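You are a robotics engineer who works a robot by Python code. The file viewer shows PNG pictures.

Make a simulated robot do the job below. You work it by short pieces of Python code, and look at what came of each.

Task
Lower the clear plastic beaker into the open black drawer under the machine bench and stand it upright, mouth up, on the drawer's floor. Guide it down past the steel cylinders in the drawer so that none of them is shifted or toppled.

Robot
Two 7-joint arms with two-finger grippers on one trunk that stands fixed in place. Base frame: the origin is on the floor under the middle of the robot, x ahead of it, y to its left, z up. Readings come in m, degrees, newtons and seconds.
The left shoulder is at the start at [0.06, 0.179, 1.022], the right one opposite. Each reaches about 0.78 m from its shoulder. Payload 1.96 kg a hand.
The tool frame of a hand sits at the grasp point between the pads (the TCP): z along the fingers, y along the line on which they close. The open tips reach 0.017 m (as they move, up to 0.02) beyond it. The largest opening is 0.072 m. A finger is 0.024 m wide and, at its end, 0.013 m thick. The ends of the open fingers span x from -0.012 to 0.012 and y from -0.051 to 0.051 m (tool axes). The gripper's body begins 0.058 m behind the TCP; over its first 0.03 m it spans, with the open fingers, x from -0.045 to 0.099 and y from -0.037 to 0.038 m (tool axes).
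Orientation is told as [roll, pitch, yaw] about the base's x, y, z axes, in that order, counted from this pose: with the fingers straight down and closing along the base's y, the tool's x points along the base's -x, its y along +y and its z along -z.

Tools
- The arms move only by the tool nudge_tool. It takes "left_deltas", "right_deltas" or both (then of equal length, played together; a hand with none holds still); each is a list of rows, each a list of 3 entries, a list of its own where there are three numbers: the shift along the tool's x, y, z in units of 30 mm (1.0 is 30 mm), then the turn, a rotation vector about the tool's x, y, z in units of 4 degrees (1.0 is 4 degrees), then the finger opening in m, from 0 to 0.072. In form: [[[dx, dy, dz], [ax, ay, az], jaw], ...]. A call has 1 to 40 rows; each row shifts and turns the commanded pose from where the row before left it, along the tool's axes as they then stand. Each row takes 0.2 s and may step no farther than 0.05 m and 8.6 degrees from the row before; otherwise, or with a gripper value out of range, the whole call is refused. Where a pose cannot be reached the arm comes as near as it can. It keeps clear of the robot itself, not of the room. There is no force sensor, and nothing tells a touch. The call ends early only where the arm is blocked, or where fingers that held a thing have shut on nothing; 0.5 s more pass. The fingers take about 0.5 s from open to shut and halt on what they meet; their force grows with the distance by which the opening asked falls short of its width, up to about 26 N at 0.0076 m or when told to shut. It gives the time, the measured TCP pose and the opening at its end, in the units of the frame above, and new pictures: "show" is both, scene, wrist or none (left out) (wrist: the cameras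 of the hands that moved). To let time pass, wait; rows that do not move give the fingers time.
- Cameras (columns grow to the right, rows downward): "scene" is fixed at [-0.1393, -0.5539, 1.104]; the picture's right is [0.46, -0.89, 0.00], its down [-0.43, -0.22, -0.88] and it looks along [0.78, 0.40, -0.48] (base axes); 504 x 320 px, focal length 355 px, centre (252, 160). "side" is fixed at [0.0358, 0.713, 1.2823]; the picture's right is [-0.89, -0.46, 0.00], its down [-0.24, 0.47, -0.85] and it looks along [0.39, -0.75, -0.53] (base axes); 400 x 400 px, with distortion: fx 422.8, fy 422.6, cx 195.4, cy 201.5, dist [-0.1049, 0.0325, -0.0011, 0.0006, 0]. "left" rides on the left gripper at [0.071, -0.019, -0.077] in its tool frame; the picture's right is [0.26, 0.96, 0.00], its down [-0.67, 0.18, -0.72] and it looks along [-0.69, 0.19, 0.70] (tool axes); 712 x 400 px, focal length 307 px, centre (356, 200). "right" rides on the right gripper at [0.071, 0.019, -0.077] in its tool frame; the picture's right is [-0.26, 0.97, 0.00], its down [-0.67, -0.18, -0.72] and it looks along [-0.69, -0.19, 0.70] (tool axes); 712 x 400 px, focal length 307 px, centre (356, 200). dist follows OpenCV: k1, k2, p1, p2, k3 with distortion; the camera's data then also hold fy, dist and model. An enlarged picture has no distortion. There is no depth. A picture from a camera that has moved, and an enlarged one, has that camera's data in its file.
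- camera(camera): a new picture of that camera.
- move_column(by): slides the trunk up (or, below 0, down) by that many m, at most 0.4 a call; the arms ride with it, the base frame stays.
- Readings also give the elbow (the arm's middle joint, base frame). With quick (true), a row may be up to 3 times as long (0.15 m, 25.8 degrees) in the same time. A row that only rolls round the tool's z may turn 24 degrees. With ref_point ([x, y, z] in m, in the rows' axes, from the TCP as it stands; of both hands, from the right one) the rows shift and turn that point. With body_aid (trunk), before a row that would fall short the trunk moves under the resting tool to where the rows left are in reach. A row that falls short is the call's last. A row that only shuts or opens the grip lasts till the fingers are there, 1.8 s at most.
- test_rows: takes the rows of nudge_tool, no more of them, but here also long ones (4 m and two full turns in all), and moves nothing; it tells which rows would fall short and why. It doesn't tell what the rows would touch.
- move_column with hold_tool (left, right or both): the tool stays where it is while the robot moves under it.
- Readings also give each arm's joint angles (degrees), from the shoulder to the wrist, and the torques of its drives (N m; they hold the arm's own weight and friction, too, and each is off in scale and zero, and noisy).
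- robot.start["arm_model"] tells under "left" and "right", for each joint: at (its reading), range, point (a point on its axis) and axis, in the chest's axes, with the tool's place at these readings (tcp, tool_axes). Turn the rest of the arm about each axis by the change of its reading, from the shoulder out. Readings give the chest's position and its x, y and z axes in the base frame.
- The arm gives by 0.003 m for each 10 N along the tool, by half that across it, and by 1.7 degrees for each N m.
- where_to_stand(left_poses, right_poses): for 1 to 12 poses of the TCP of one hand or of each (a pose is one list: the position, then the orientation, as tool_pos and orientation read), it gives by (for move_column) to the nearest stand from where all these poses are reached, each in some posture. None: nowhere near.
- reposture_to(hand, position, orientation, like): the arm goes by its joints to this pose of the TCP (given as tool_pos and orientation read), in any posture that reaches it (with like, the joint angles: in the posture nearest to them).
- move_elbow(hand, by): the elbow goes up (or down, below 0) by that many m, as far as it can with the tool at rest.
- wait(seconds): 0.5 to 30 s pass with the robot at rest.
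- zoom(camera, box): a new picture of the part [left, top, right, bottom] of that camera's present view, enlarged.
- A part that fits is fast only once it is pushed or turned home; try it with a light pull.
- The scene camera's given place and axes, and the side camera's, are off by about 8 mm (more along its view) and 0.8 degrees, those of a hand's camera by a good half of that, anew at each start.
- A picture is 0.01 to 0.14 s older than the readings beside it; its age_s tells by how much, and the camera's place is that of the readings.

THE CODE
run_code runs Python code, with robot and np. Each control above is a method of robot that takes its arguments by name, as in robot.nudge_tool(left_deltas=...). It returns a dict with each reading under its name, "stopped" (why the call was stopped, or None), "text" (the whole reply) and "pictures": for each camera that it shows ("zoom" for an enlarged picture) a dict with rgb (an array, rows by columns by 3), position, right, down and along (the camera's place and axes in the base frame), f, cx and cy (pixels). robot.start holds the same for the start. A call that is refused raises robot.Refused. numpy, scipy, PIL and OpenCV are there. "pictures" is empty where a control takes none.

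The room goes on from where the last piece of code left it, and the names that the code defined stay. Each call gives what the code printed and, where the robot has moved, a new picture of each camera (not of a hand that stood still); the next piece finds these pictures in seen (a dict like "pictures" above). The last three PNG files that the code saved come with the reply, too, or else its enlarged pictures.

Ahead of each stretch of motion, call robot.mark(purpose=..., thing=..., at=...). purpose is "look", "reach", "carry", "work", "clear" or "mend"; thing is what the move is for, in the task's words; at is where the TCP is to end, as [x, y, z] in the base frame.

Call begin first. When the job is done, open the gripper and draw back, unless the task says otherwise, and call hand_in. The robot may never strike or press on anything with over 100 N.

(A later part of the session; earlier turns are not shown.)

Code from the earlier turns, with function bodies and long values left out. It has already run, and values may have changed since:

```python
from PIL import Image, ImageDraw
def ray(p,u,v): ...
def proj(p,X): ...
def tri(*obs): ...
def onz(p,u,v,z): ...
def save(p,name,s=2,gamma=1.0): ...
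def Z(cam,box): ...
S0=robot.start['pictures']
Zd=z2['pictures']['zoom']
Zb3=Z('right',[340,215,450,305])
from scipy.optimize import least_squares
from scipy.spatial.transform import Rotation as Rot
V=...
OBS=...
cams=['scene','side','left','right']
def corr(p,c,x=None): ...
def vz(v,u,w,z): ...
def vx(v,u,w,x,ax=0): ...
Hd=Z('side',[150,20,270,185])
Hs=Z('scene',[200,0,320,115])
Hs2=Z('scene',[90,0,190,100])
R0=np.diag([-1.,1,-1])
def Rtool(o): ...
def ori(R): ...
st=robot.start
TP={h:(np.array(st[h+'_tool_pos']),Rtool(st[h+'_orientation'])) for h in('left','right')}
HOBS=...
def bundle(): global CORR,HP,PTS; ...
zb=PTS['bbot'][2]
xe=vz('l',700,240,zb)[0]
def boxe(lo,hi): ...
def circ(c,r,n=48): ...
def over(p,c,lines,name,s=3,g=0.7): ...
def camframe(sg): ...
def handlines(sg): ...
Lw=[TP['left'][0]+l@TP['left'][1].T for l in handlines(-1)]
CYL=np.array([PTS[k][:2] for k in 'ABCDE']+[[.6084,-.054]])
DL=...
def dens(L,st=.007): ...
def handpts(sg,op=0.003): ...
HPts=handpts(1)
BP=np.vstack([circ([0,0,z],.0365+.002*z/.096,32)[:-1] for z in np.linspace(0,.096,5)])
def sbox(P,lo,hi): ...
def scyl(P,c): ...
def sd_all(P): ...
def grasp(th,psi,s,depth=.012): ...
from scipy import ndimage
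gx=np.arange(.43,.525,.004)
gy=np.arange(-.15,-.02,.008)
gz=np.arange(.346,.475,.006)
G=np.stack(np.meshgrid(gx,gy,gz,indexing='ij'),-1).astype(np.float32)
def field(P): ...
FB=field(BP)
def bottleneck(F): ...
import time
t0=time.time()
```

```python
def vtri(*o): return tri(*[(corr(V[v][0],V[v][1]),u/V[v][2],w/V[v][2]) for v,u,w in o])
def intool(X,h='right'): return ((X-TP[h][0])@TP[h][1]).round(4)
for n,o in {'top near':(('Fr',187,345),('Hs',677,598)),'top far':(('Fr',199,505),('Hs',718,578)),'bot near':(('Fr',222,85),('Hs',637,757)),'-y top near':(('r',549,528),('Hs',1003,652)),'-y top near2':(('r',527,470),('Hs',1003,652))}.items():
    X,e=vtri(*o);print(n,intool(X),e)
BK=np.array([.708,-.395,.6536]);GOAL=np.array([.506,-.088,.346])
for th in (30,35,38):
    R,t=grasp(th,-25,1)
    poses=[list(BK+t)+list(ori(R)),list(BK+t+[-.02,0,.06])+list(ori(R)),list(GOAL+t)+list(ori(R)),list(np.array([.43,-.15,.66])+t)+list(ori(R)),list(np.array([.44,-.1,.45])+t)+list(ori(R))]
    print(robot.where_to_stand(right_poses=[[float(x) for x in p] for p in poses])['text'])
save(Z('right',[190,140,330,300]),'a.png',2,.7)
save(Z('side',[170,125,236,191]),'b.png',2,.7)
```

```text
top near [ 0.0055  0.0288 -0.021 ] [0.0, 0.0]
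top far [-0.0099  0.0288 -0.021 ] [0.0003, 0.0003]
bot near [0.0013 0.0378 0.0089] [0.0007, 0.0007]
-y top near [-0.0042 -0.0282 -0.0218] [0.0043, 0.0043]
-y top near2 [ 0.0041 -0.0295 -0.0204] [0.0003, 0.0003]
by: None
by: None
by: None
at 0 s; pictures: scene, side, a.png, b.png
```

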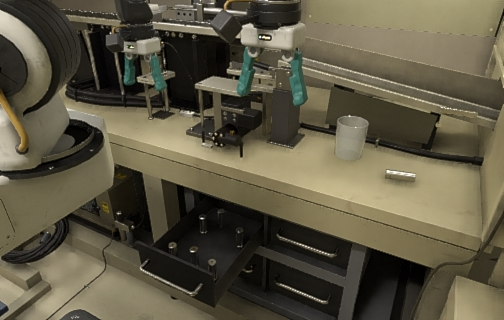

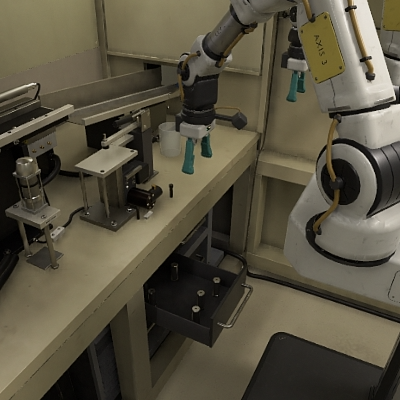

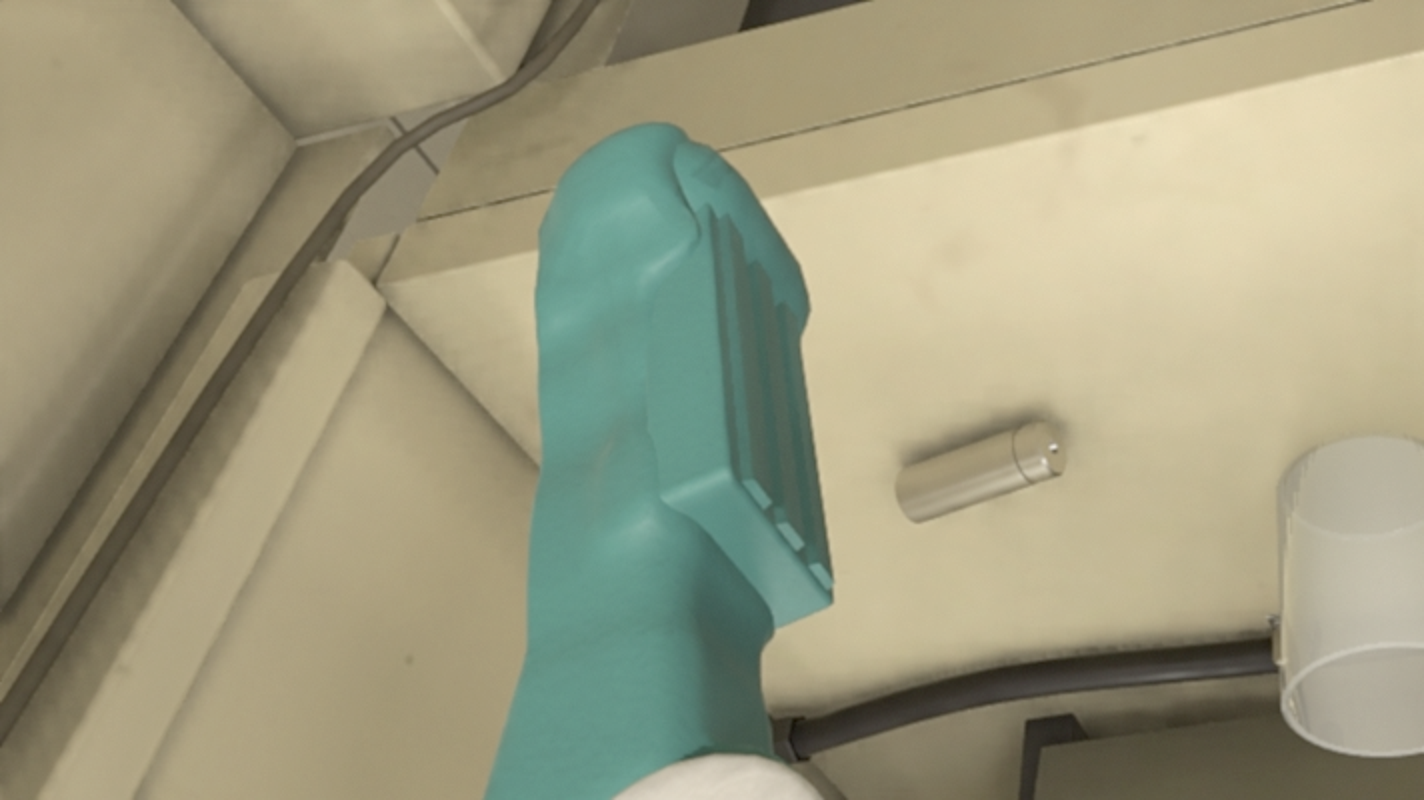

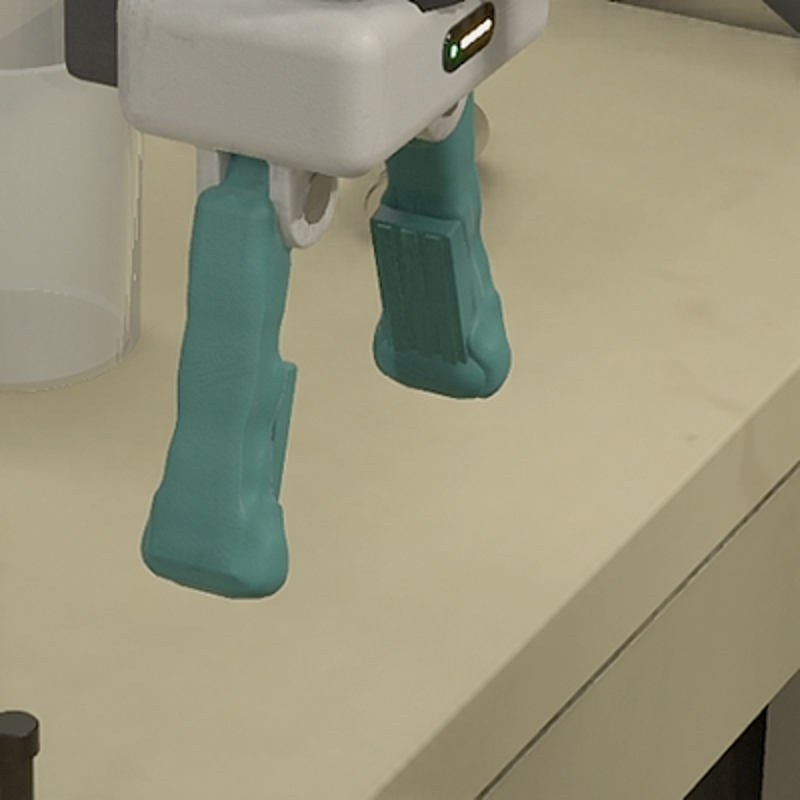

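```python
def wts(p,R,hand='right'):
    return robot.where_to_stand(**{hand+'_poses':[[float(x) for x in list(p)+list(ori(R))]]})['text']
for th,psi in ((36,-25),(36,0)):
    R,t=grasp(th,psi,1)
    for n,c in (('pick',BK),('lift',BK+[-.02,0,.06]),('goal',GOAL),('mid',np.array([.43,-.15,.66])),('mid2',np.array([.43,-.3,.68])),('low',np.array([.44,-.1,.45]))):
        print(th,psi,n,(c+t).round(3),wts(c+t,R))
```

```text
36 -25 pick [ 0.692 -0.429  0.738] by: None
36 -25 lift [ 0.672 -0.429  0.798] by: 0.0
36 -25 goal [ 0.49  -0.122  0.43 ] by: -0.2
36 -25 mid [ 0.414 -0.184  0.744] by: 0.0
36 -25 mid2 [ 0.414 -0.334  0.764] by: 0.0
36 -25 low [ 0.424 -0.134  0.534] by: 0.0
36 0 pick [ 0.708 -0.432  0.738] by: None
36 0 lift [ 0.688 -0.432  0.798] by: None
36 0 goal [ 0.506 -0.125  0.43 ] by: -0.2
36 0 mid [ 0.43  -0.187  0.744] by: 0.0
36 0 mid2 [ 0.43  -0.337  0.764] by: 0.0
36 0 low [ 0.44  -0.137  0.534] by: 0.0
at 0 s; pictures: scene, side
```

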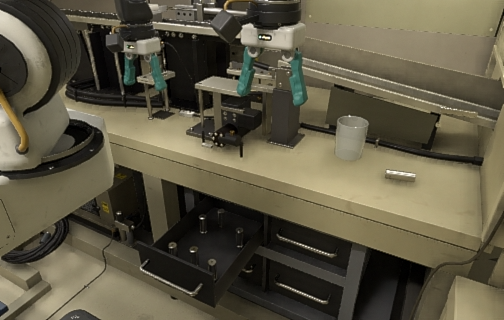

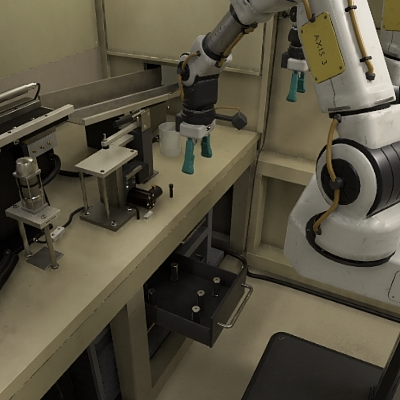

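```python
from scipy.spatial.transform import Slerp
def mkrows(p0,R0_,poses):
    rows=[];p=np.array(p0,float);R=np.array(R0_)
    for q,Q,j in poses:
        d=R.T@(np.array(q)-p)/.03;a=np.degrees(Rot.from_matrix(R.T@Q).as_rotvec())/4
        rows.append([[float(x) for x in d],[float(x) for x in a],float(j)]);p=np.array(q,float);R=Q
    return rows
def line(p0,Ra,p1,Rb,n,j0,j1=None):
    j1=j0 if j1 is None else j1;sl=Slerp([0,1],Rot.from_matrix([Ra,Rb]))
    return [(np.array(p0)+(np.array(p1)-p0)*u,sl(u).as_matrix(),j0+(j1-j0)*u) for u in np.arange(1,n+1)/n]
pR,RR=TP['right']
for th,psi in ((36,-25),(36,-35),(40,-30)):
  for dz in (0,.1,.15,.2):
    R,t=grasp(th,psi,1);up=np.array([0,0,dz])
    ps=[(BK+t+up+[-.03,0.01,.05],R,.04),(BK+t+up,R,.04)]
    print(th,psi,dz,robot.test_rows(right_deltas=mkrows(pR,RR,ps))['text'])
```

```text
36 -25 0 every row is in reach
36 -25 0.1 every row is in reach
36 -25 0.15 every row is in reach
36 -25 0.2 every row is in reach
36 -35 0 every row is in reach
36 -35 0.1 every row is in reach
36 -35 0.15 every row is in reach
36 -35 0.2 every row is in reach
40 -30 0 every row is in reach
40 -30 0.1 every row is in reach
40 -30 0.15 every row is in reach
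40 -30 0.2 every row is in reach
at 0 s; pictures: scene, side
```

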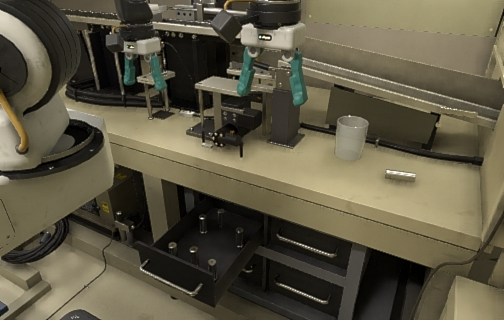

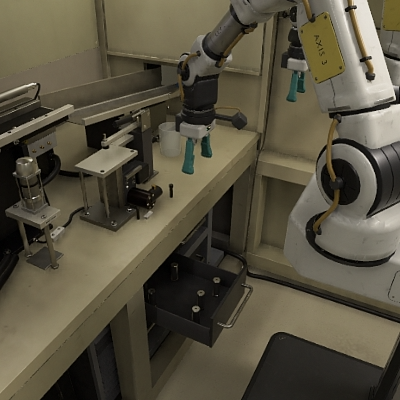

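```python
pL,RL=TP['left']
th,psi=35,-28
R,t=grasp(th,psi,1)
for dz in (.12,.15,.18):
    up=np.array([0,0,dz])
    cs=[BK+[-.03,.01,.05],BK,BK+[-.02,0,.04],np.array([.44,-.28,.69]),np.array([.43,-.12,.55]),np.array([.44,-.1,.45]),np.array([.5,-.09,.42]),GOAL]
    ps=[(c+t+up,R,.04) for c in cs]
    pl=[(np.array([.40,.16,pL[2]+.02]),RL,.072)]*len(ps)
    print(dz,robot.test_rows(right_deltas=mkrows(pR,RR,ps),left_deltas=mkrows(pL,RL,pl))['text'])
qd=corr(S0['side'],'side')
print('goal',proj(qd,np.array([GOAL,GOAL+[0,0,.096],GOAL+[0,0,.18]])).round())
for P in ([.40,.16,.747],[.42,.2,.747],[.42,.26,.747],[.42,.32,.747],[.40,.12,.76]):
    P=np.array(P);print(P,proj(qd,np.array([P+[0,.05,-.02],P+[0,-.05,-.02],P+[-.1,-.02,.07],P+[0,0,.188]])).round().tolist())
```

```text
0.12 every row is in reach
0.15 every row is in reach
0.18 every row is in reach
goal [[179. 298.]
 [179. 274.]
 [178. 252.]]
[0.4   0.16  0.747] [[148.0, 273.0], [174.0, 245.0], [212.0, 231.0], [157.0, 166.0]]
[0.42  0.2   0.747] [[127.0, 282.0], [156.0, 253.0], [192.0, 240.0], [134.0, 173.0]]
[0.42  0.26  0.747] [[108.0, 303.0], [139.0, 270.0], [175.0, 259.0], [113.0, 189.0]]
[0.42  0.32  0.747] [[86.0, 326.0], [121.0, 289.0], [156.0, 281.0], [88.0, 208.0]]
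[0.4  0.12 0.76] [[159.0, 256.0], [183.0, 230.0], [221.0, 214.0], [168.0, 151.0]]
at 0 s; pictures: scene, side
```

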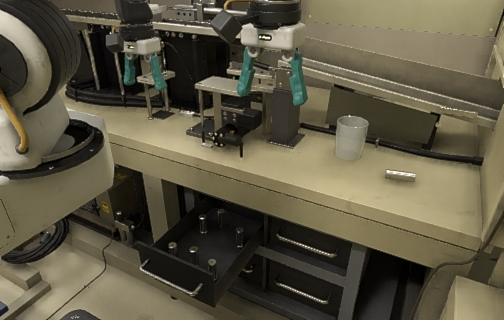

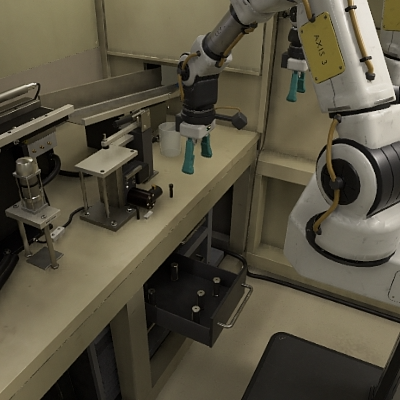

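```python
print('rail end',vtri(('d',250,362),('s',836,183)),'plate',vtri(('Zb2',339,24),('r',636,630)))
def grasp(th,psi,d=.022):
    R=Rtool([0,-th,psi]); return R,-R[:,1]*.0368+np.array([0,0,.096-d])-.012*R[:,2]
def pose(r,h='right'): return np.array(r[h+'_tool_pos']),Rtool(r[h+'_orientation'])
def ease(n):
    u=np.arange(1,n+1)/n;return .35*u+.65*(3*u*u-2*u**3)
def bez(P,u):
    P=[np.array(p,float) for p in P]
    while len(P)>1: P=[a+(b-a)*u for a,b in zip(P[:-1],P[1:])]
    return P[0]
def curve(P,Ra,Rb,n,j0,j1=None,rs=1.0):
    j1=j0 if j1 is None else j1;sl=Slerp([0,1],Rot.from_matrix([Ra,Rb]))
    us=np.linspace(0,1,400);X=np.array([bez(P,u) for u in us]);s=np.r_[0,np.cumsum(np.linalg.norm(np.diff(X,axis=0),axis=1))];s/=s[-1]
    return [(bez(P,np.interp(e,s,us)),sl(min(1,e*rs)).as_matrix(),j0+(j1-j0)*e) for e in ease(n)]
TH,PSI=35,-28
Rg,tg=grasp(TH,PSI)
fw=np.array([np.cos(np.radians(PSI)),np.sin(np.radians(PSI)),0])
PG=BK+tg;PRE=PG-.022*fw+[0,0,.058]
robot.mark(purpose='reach',thing='clear plastic beaker',at=[float(x) for x in PG])
r=robot.move_column(by=-.14)
p,Rr=pose(r);pl,Rl=pose(r,'left')
rr=mkrows(p,Rr,curve([p,[.55,-.37,.83],PRE],Rr,Rg,12,.072,.052,1.15))
rl=mkrows(pl,Rl,curve([pl,[.42,.17,.755]],Rl,Rtool([0,0,-72]),12,.072))
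tt=robot.test_rows(right_deltas=rr,left_deltas=rl)['text'];print(tt)
if 'every row' in tt:
    r=robot.nudge_tool(right_deltas=rr,left_deltas=rl)
print(r['text'],PRE)
```

```text
rail end (array([ 0.8304, -0.1294,  0.841 ]), [0.0008, 0.0008]) plate (array([ 0.8325, -0.5883,  0.7347]), [0.0005, 0.0005])
every row is in reach
time: 6.2
left_tool_pos: [0.4187, 0.1694, 0.7559]
left_orientation: [0.0, -0.1, -72.0]
left_opening: 0.072
left_joint angles: [2.5, 15.5, 4.1, 117.6, -1.4, 46.8, -69.6]
left_joint torques: [1.86, -8.52, -0.13, -4.44, -0.01, -0.05, -0.08]
left_elbow: [0.1635, 0.1794, 1.1341]
right_tool_pos: [0.6648, -0.4132, 0.7961]
right_orientation: [-0.2, -35.3, -28.1]
right_opening: 0.0507
right_joint angles: [23.2, 51.7, 6.6, 57.8, -16.2, 36.5, 17.5]
right_joint torques: [-0.94, -14.61, -0.34, -7.47, -0.09, -0.5, 0.0]
right_elbow: [0.273, -0.2657, 1.0259]
left joints allow a turn about the tool's z of: [110.0, -270.0]
right joints allow a turn about the tool's z of: [180.0, -210.0]
trunk travel left (down, up): [-0.427, 0.563]
chest position: [0.0014, -0.0005, 0.8828]
chest axes: [[1.0, 0.0, -0.0021], [0.0, 1.0, 0.0006], [0.0021, -0.0006, 1.0]] [ 0.66522134 -0.41393276  0.79542982]
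at 6 s; pictures: scene, right, left, side
```

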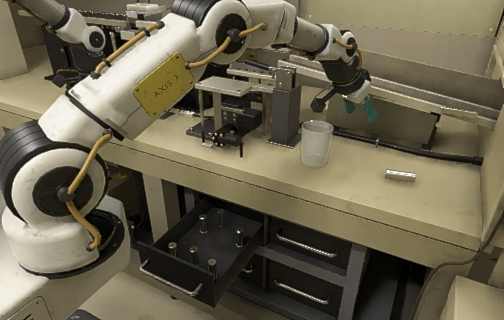

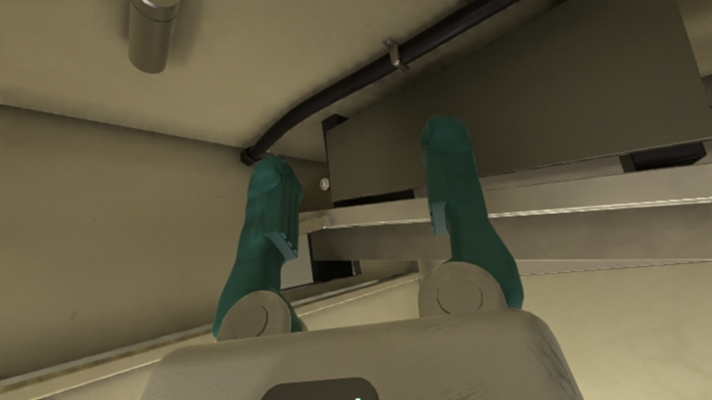

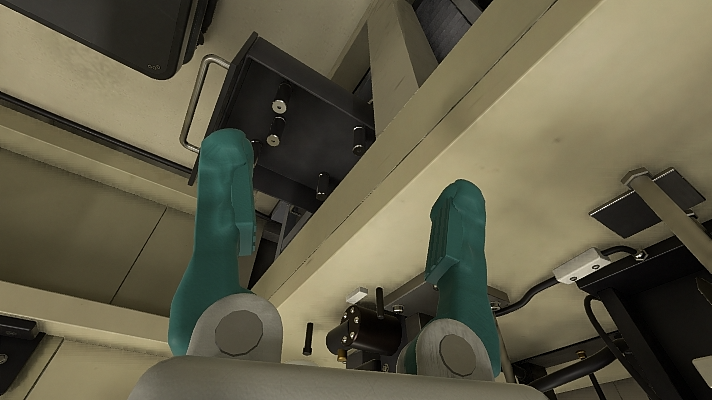

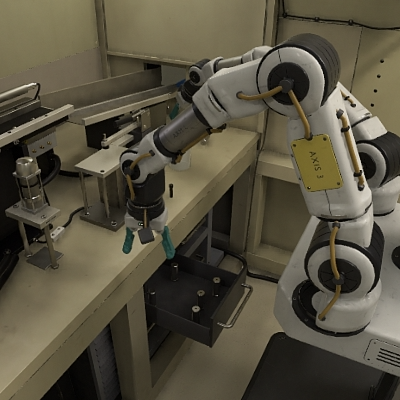

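```python
N1=Z('scene',[274,114,358,170]);save(N1,'a.png',2,.9)
N2=Z('scene',[250,20,420,190]);save(N2,'b.png',3,.8)
N3=Z('left',[250,270,400,400]);save(N3,'c.png',2,.7)
```

```text
at 6 s; pictures: a.png, b.png, c.png
```

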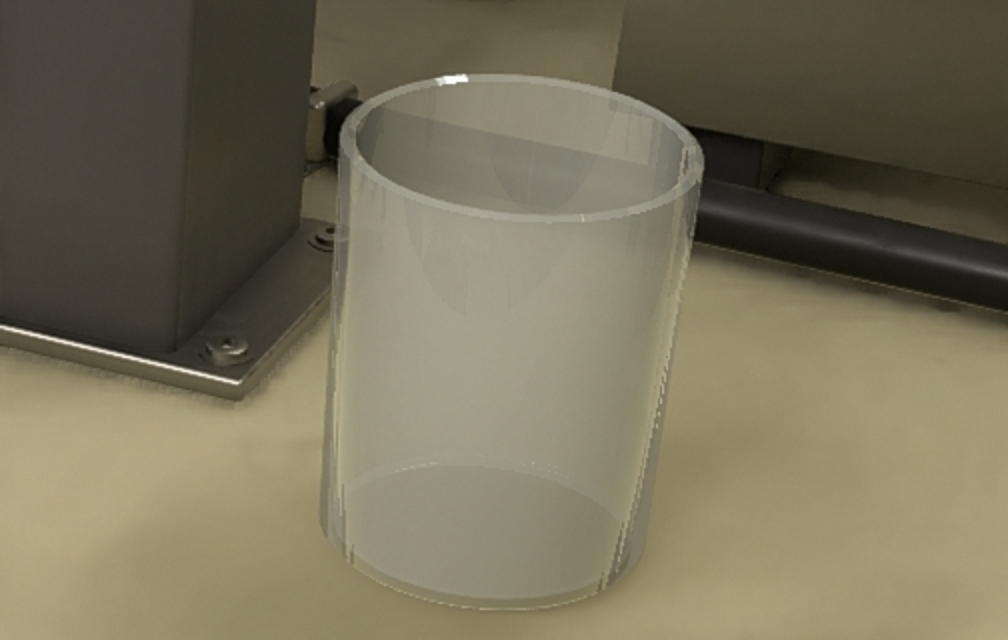

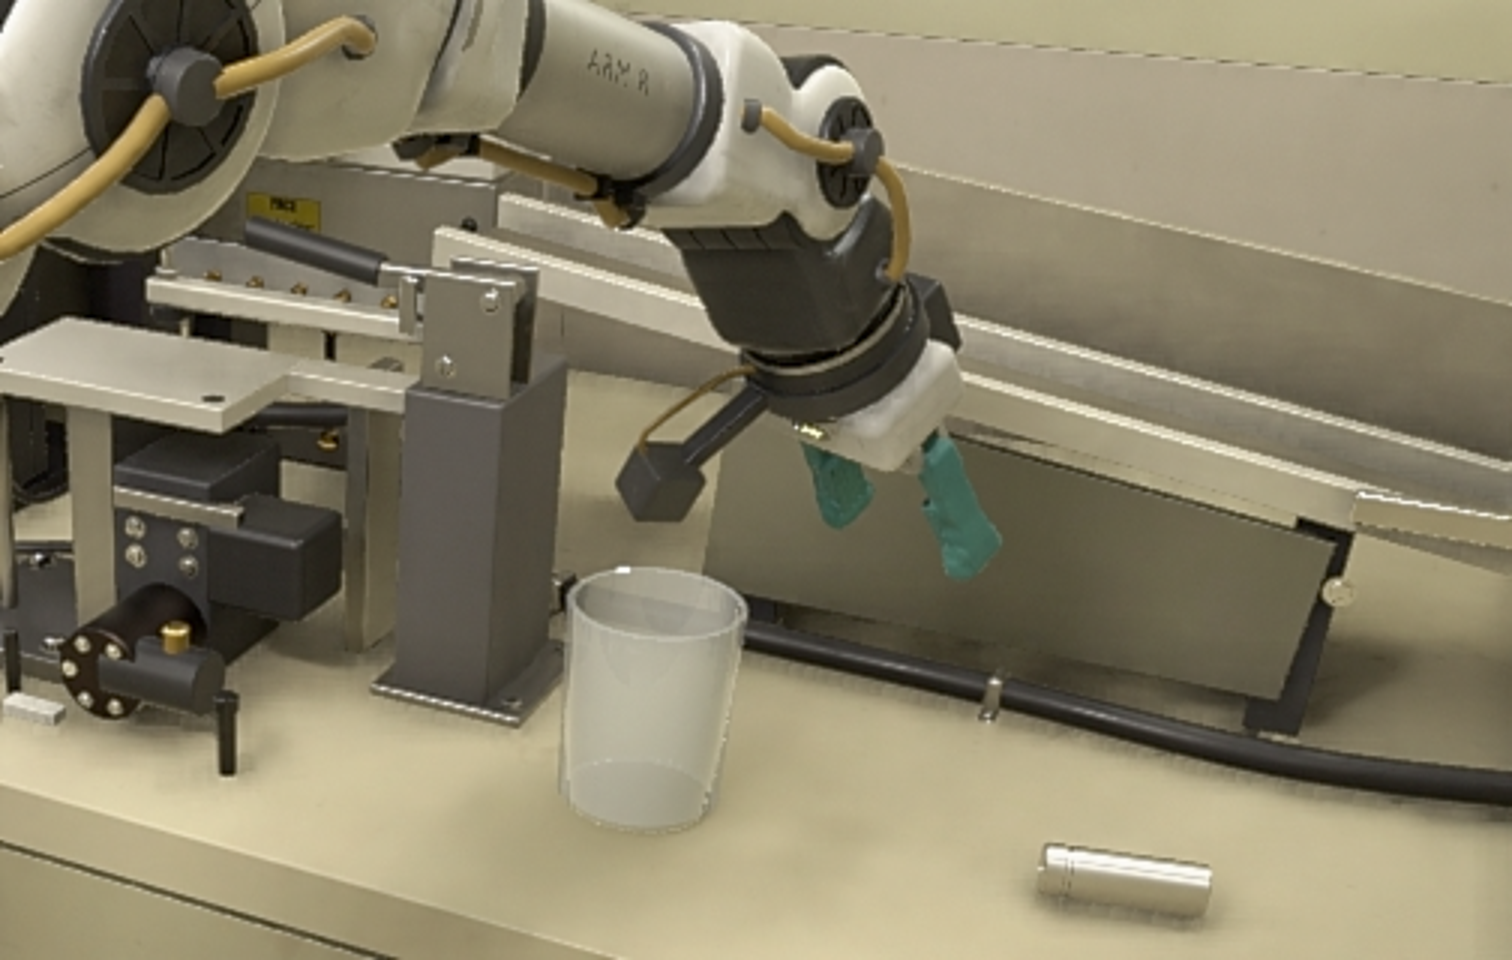

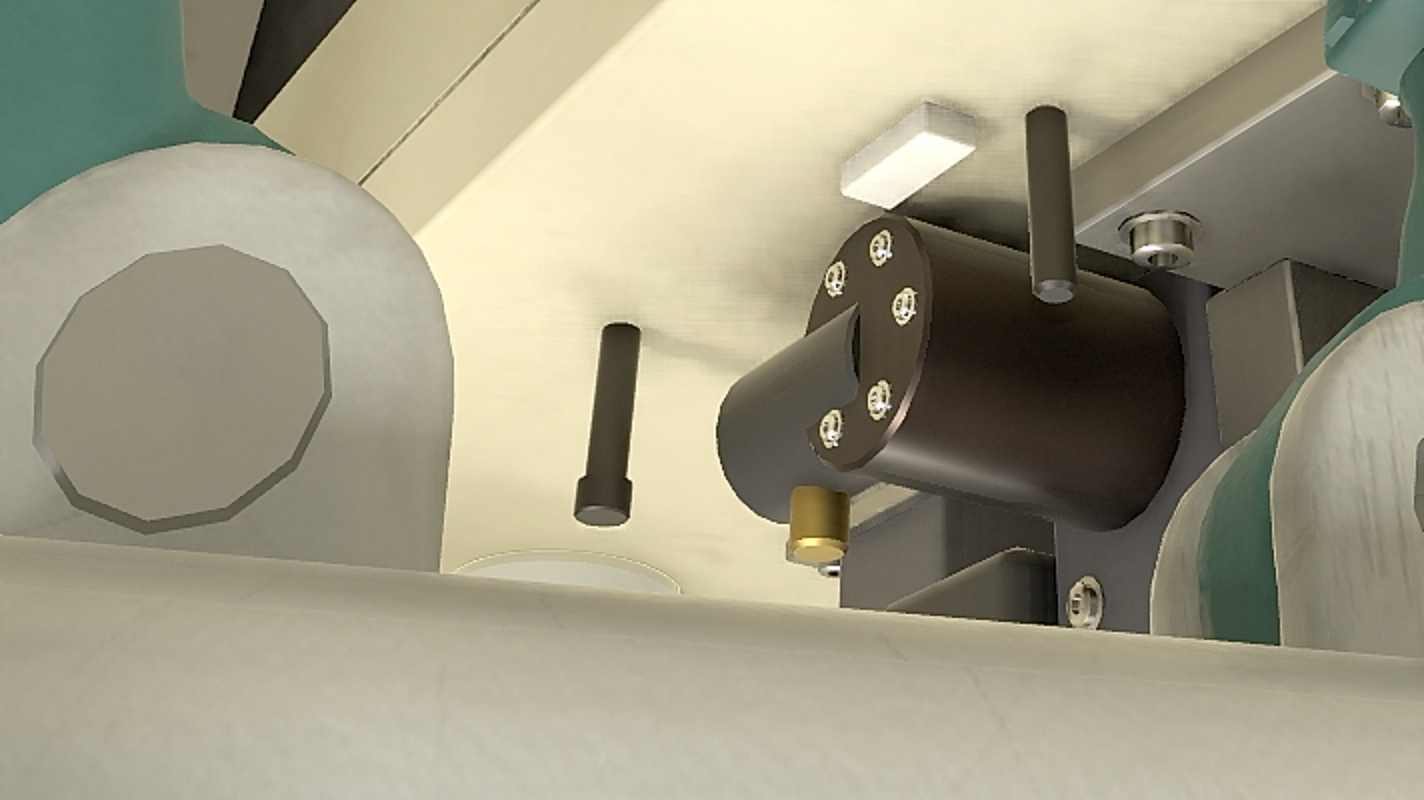

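```python
V.update({'N1':(N1,'scene',2),'N2':(N2,'scene',3),'N3':(N3,'left',2)})
print('new top',vz('N1',521.5,148,.7494),'bot',vz('N1',483,536,.6536))
N4=Z('left',[220,70,390,210]);N5=Z('right',[290,10,440,210]);N6=Z('scene',[345,100,450,190])
over(N4,'left',[circ([*c,z],.011) for c in CYL for z in(.346,.411)]+[np.array([[.504,y,z] for y in np.linspace(-.4,.1,5)]) for z in(.549,.6536)],'a.png',2,.6)
save(N5,'b.png',2,.7);save(N6,'c.png',3,.7)
```

```text
new top [ 0.6338 -0.3267  0.7494] bot [ 0.6358 -0.3271  0.6536]
at 6 s; pictures: a.png, b.png, c.png
```

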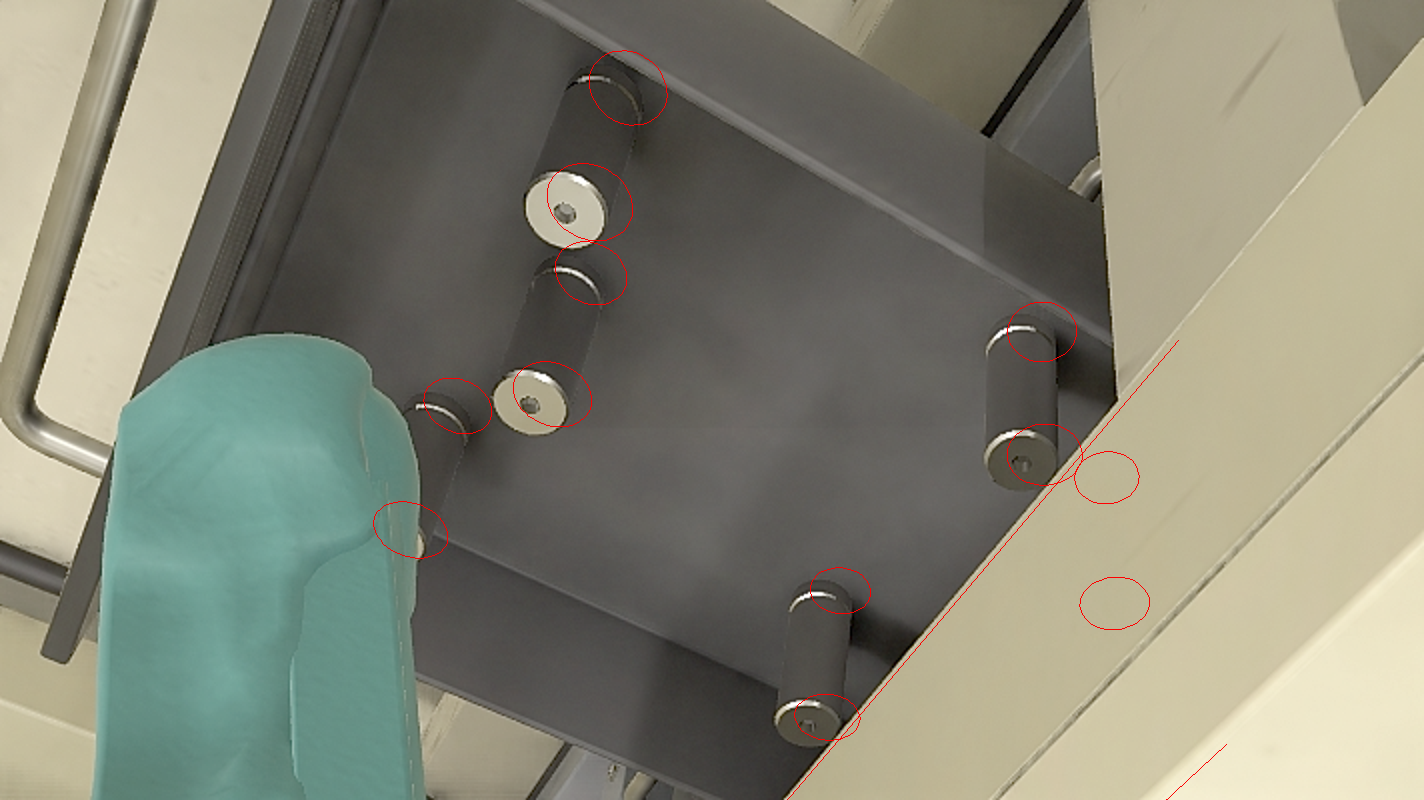

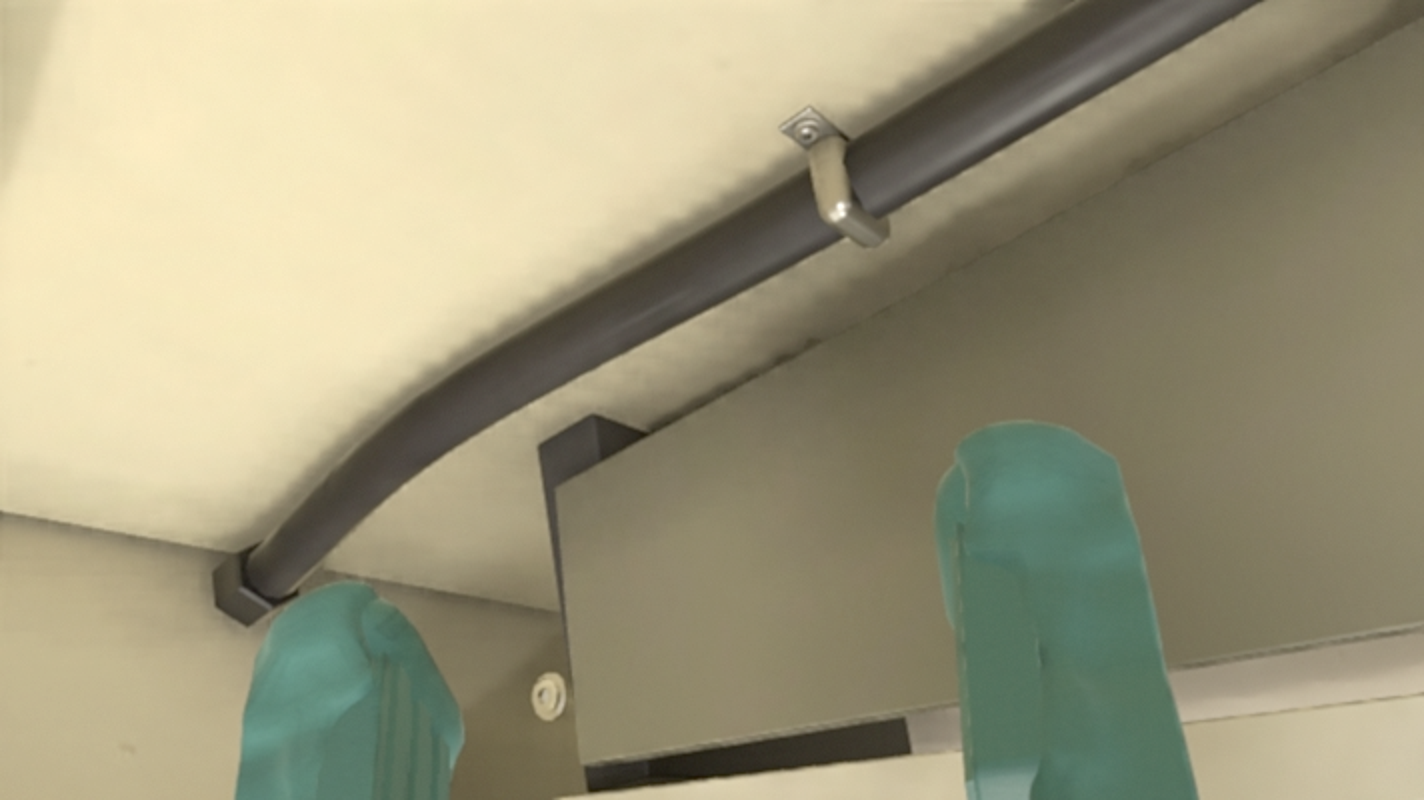

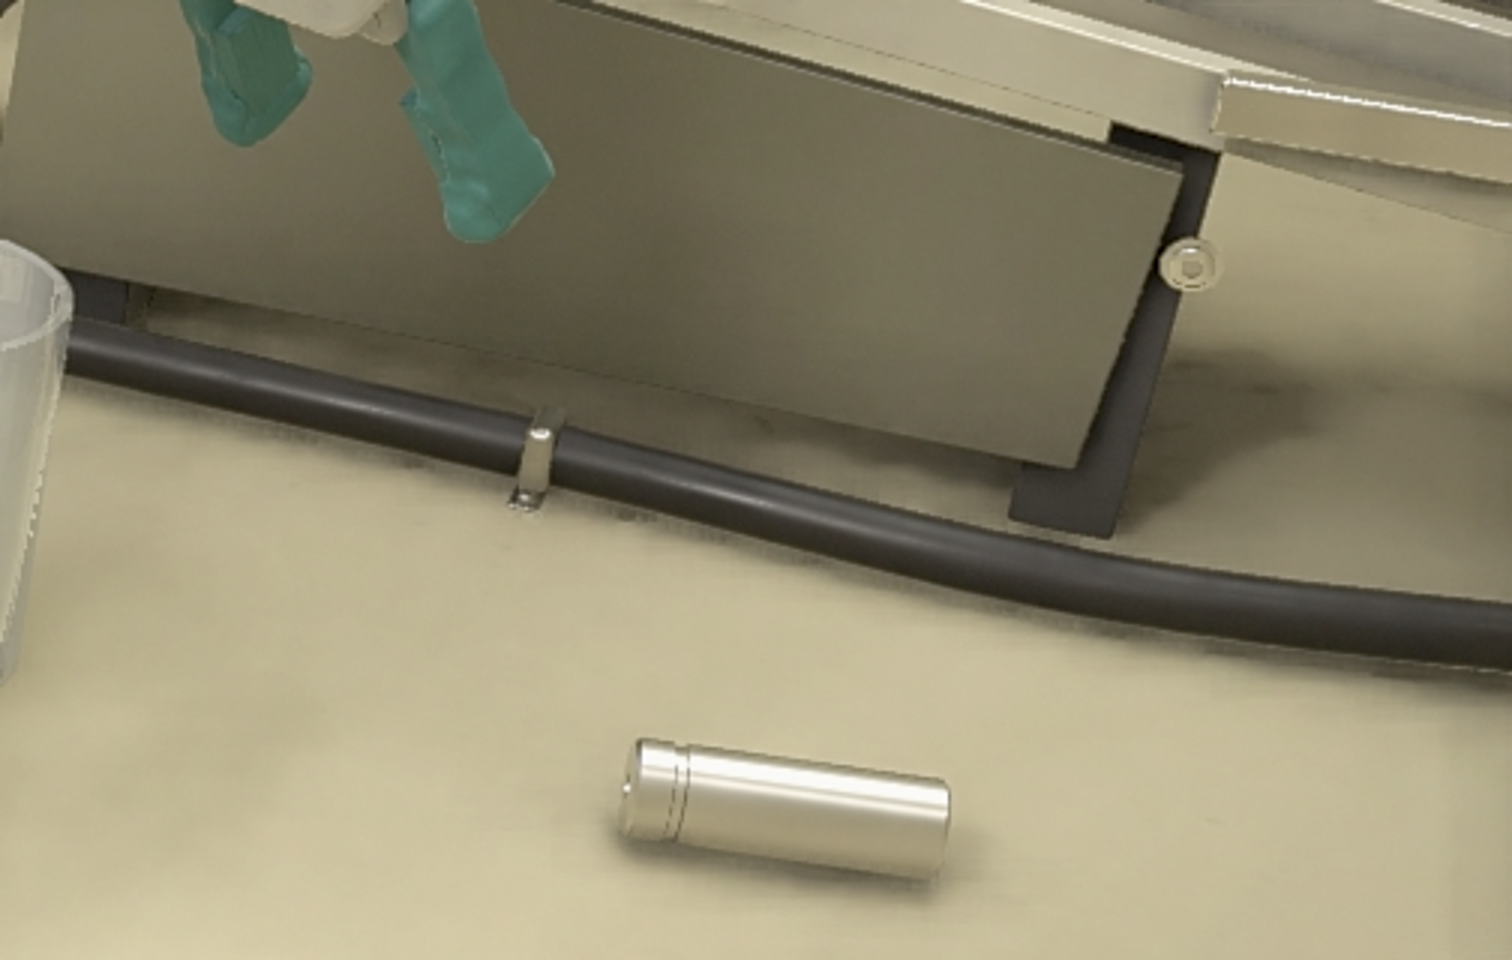

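```python
V.update({'N4':(N4,'left',2),'N5':(N5,'right',2),'N6':(N6,'scene',3)})
for n,o in {'A':('N4',565,213),'B':('N4',530,405),'E':('N4',1021,464),'D':('N4',808,726),'bolt':('N3',601,516),'pin':('N3',1054,295),'s1':('N3',879,400),'s2':('N3',904,305),'s3':('N3',880,246),'b2':('N3',1163,259),'brass':('N3',819,553)}.items(): OBS[n].append(o)
OBS['clip']=[('N5',807,132),('N6',525,497),('Zb1',777,418),('Zb3',514,435)]
OBS['wash']=[('N5',547,697),('N6',1191,265),('Zb2',340,24)]
OBS['plc']=[('N5',556,489),('N6',1075,468),('Zb3',97,661)]
OBS['k2'].append(('N2',212,398))
GRP={'N3':'l1','N4':'l1','N5':'r1','Fl':'l0','Zl':'l0','l':'l0','Fr':'r0','Zr':'r0','Zb3':'r0','r':'r0'}
def bundle():
    global CORR,PTS,HP,GC
    names=list(OBS);gs=sorted(set(GRP.values()));ng=6*len(gs)
    X0=[tri(*[(V[v][0],u/V[v][2],w/V[v][2]) for v,u,w in OBS[n]])[0] for n in names]
    def res(x,ret=False):
        C={c:x[6*i:6*i+6] for i,c in enumerate(cams)};H=x[24:30];Gc=dict(zip(gs,x[30:30+ng].reshape(-1,6)));P=x[30+ng:].reshape(-1,3);r=[];d={}
        Q={v:corr(V[v][0],V[v][1],C[V[v][1]]+(Gc[GRP[v]] if v in GRP else 0)) for v in V}
        for n,X in zip(names,P):
            for v,u,w in OBS[n]:
                e=(proj(Q[v],X)[0]-np.array([u,w])/V[v][2]);r+=list(e/(2.0 if n in('btop','bbot') else 0.7));d[(n,v)]=e.round(1)
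        hp={'h+':H[:3],'h-':H[:3]*[1,-1,1],'led':H[3:]}
        for v,h,n,u,w in HOBS:
            X=TP[h][0]+TP[h][1]@hp[n];q=Q[v]
            e=proj(q,X)[0]-np.array([u,w])/V[v][2];sg=q['f']*.0008/np.linalg.norm(X-q['position']);r+=list(e/sg);d[(n,v)]=(e/sg).round(1)
        for c in cams:
            s=1 if c in('scene','side') else .55
            r+=list(C[c][:3]/(np.array([.005,.005,.008])*s))+list(C[c][3:]/(np.radians(.5)*s))
        for g in gs: r+=list(Gc[g][:3]/.0008)+list(Gc[g][3:]/np.radians(.1))
        Pd=dict(zip(names,P))
        zs=np.array([Pd[k][2] for k in 'ABCDE']);r+=list((zs-zs.mean())/.0005)
        r+=[(Pd['k1'][2]-Pd['k2'][2])/.0005]
        return d if ret else np.array(r)
    s=least_squares(res,np.r_[np.zeros(24),.012,.02,-.055,.02,.005,-.07,np.zeros(ng),np.ravel(X0)])
    CORR={c:s.x[6*i:6*i+6] for i,c in enumerate(cams)};PTS=dict(zip(names,s.x[30+ng:].reshape(-1,3)));HP=s.x[24:30];GC=dict(zip(gs,s.x[30:30+ng].reshape(-1,6)))
    for c in cams: print(c,(CORR[c][:3]*1000).round(1),np.degrees(CORR[c][3:]).round(2))
    for c in gs: print(c,(GC[c][:3]*1000).round(1),np.degrees(GC[c][3:]).round(2))
    sd=np.sqrt(np.diag(np.linalg.inv(s.jac.T@s.jac)))[30+ng:].reshape(-1,3)
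    for n,e in zip(names,sd):
        if n in('A','B','C','D','E','btop','bbot','fpL','fpR','bolt','clip'):print(n,PTS[n].round(4),(e*1000).round(1))
    print(HP.round(4),'cost',s.cost,{k:v for k,v in res(s.x,True).items() if abs(v).max()>1.5})
bundle()
zb=PTS['bbot'][2]
print('bench z',vx('Fs',719,877,PTS['bolt'][0]),vx('Fd',1059,700,PTS['bolt'][1],1))
print('top edge',vz('Fs',0,808,zb),vz('Fd',1200,808,zb),vz('Fd',805,1200,zb),vz('l',700,240,zb),vz('r',700,322,zb))
xe=vz('l',700,240,zb)[0]
print('low edge',vx('s',780,635,xe),vx('Zd',80,478,xe),vx('l',700,158,xe),vx('r',925,193,xe))
print('floor',vx('Zs2',1045,428,PTS['D'][0]),vx('Zd',367,428,PTS['D'][1],1),vx('Zd',744,572,PTS['C'][1],1),vx('Zs2',747,313,PTS['E'][0]))
print('F',vz('Zs2',892,131,PTS['D'][2]))
print('new top',vz('N1',521.5,148,PTS['btop'][2]),'bot',vz('N1',483,536,zb))
print('post',vz('N1',240,398,zb),vz('Fs',1183,755,zb+.005),vz('Fs',1295,645,zb+.005))
```

```text
scene [-0.7  2.1 -2.7] [-0.55 -0.37 -0.78]
side [-0.7  2.   8.9] [-0.21  0.05 -0.53]
left [ 0.9 -3.6 -3.7] [ 0.13 -0.   -0.27]
right [-0.2  2.1 -4.4] [ 0.32 -0.14  0.16]
l0 [-0.  -0.3 -0.5] [ 0.01 -0.03 -0.05]
l1 [0.1 0.  0.4] [0.01 0.03 0.01]
r0 [-0.2  0.6 -0.3] [ 0.01 -0.07  0.05]
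r1 [ 0.2 -0.4  0.2] [ 0.03  0.05 -0.02]
bolt [ 0.5579 -0.1531  0.6956] [1.1 0.6 1.9]
A [ 0.408  -0.0181  0.415 ] [1.3 0.9 2.3]
B [ 0.4236 -0.0791  0.415 ] [1.3 0.9 2.4]
C [ 0.4071 -0.149   0.4151] [1.4 1.  2.4]
D [ 0.5518 -0.1488  0.4152] [1.3 0.9 2.4]
E [ 0.5513 -0.0192  0.4151] [1.3 0.9 2.4]
btop [ 0.7004 -0.3937  0.7517] [1.7 1.1 2.1]
bbot [ 0.7014 -0.3939  0.6567] [1.7 1.1 2.3]
fpL [0.3347 0.0328 0.4615] [1.4 1.1 2.3]
fpR [ 0.335  -0.2017  0.4627] [1.4 0.9 2.3]
clip [ 0.7814 -0.4496  0.6597] [1.9 1.2 2.4]
[ 0.0096  0.0248 -0.0516  0.0251  0.0069 -0.0733] cost 26.630574261358248 {('bbot', 'Zb3'): array([-2.1, -1.3])}
bench z [ 0.5579 -0.1533  0.6565] [ 0.5579 -0.1531  0.6561]
top edge [0.498  0.0316 0.6567] [ 0.4982 -0.1234  0.6567] [0.4989 0.0627 0.6567] [0.4997 0.0146 0.6567] [ 0.5002 -0.4183  0.6567]
low edge [ 0.4997 -0.2398  0.5499] [0.4997 0.0891 0.5518] [0.4997 0.0128 0.5554] [ 0.4997 -0.2267  0.5516]
floor [ 0.5518 -0.1488  0.3501] [ 0.5522 -0.1488  0.3524] [ 0.4073 -0.149   0.3509] [ 0.5513 -0.0191  0.3502]
F [ 0.6019 -0.0543  0.4152]
new top [ 0.6275 -0.3261  0.7517] bot [ 0.629  -0.3265  0.6567]
post [ 0.6642 -0.2536  0.6567] [ 0.6702 -0.2341  0.6617] [ 0.7504 -0.2348  0.6617]
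at 6 s; pictures: none, as the robot has not moved
```

```python
BK=np.array([.628,-.3263,.6562])
PG=BK+tg;PRE=PG-.018*fw+[0,0,.048]
robot.mark(purpose='reach',thing='clear plastic beaker',at=[float(x) for x in PG])
p,Rr=pose(r)
r=robot.nudge_tool(right_deltas=mkrows(p,Rr,curve([p,PRE+[0,0,.018],PRE],Rr,Rg,5,.052)))
print(r['text'],PRE)
P1=robot.camera(camera='right')['pictures']['right']
BL=lambda c:[circ(c+[0,0,.0955],.038),circ(c,.036)]
over(P1,'right',BL(BK),'a.png',2,.8)
P2=Z('scene',[264,90,368,170]);over(P2,'scene',BL(BK),'b.png',3,.8)
```

```text
time: 7.6
left_tool_pos: [0.4199, 0.1716, 0.7549]
left_orientation: [0.0, -0.1, -72.0]
left_opening: 0.072
left_joint angles: [2.5, 15.6, 4.1, 117.6, -1.4, 46.8, -69.6]
left_joint torques: [1.34, -8.9, 0.02, -4.11, 0.07, -0.04, -0.04]
left_elbow: [0.1661, 0.1806, 1.1331]
right_tool_pos: [0.5888, -0.3477, 0.789]
right_orientation: [0.3, -35.0, -28.3]
right_opening: 0.0507
right_joint angles: [15.5, 31.5, 0.2, 93.4, -19.8, 21.9, 29.1]
right_joint torques: [-0.94, -11.74, -0.72, -7.01, -0.07, -0.41, -0.03]
right_elbow: [0.2227, -0.22, 1.0961]
right joints allow a turn about the tool's z of: [200.0, -230.0]
trunk travel left (down, up): [-0.427, 0.563]
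chest position: [0.0013, -0.0003, 0.8828]
chest axes: [[1.0, 0.0, -0.002], [0.0, 1.0, 0.0003], [0.002, -0.0003, 1.0]] [ 0.58875313 -0.34711065  0.78802982]
at 8 s; pictures: scene, right, side, a.png, b.png
```

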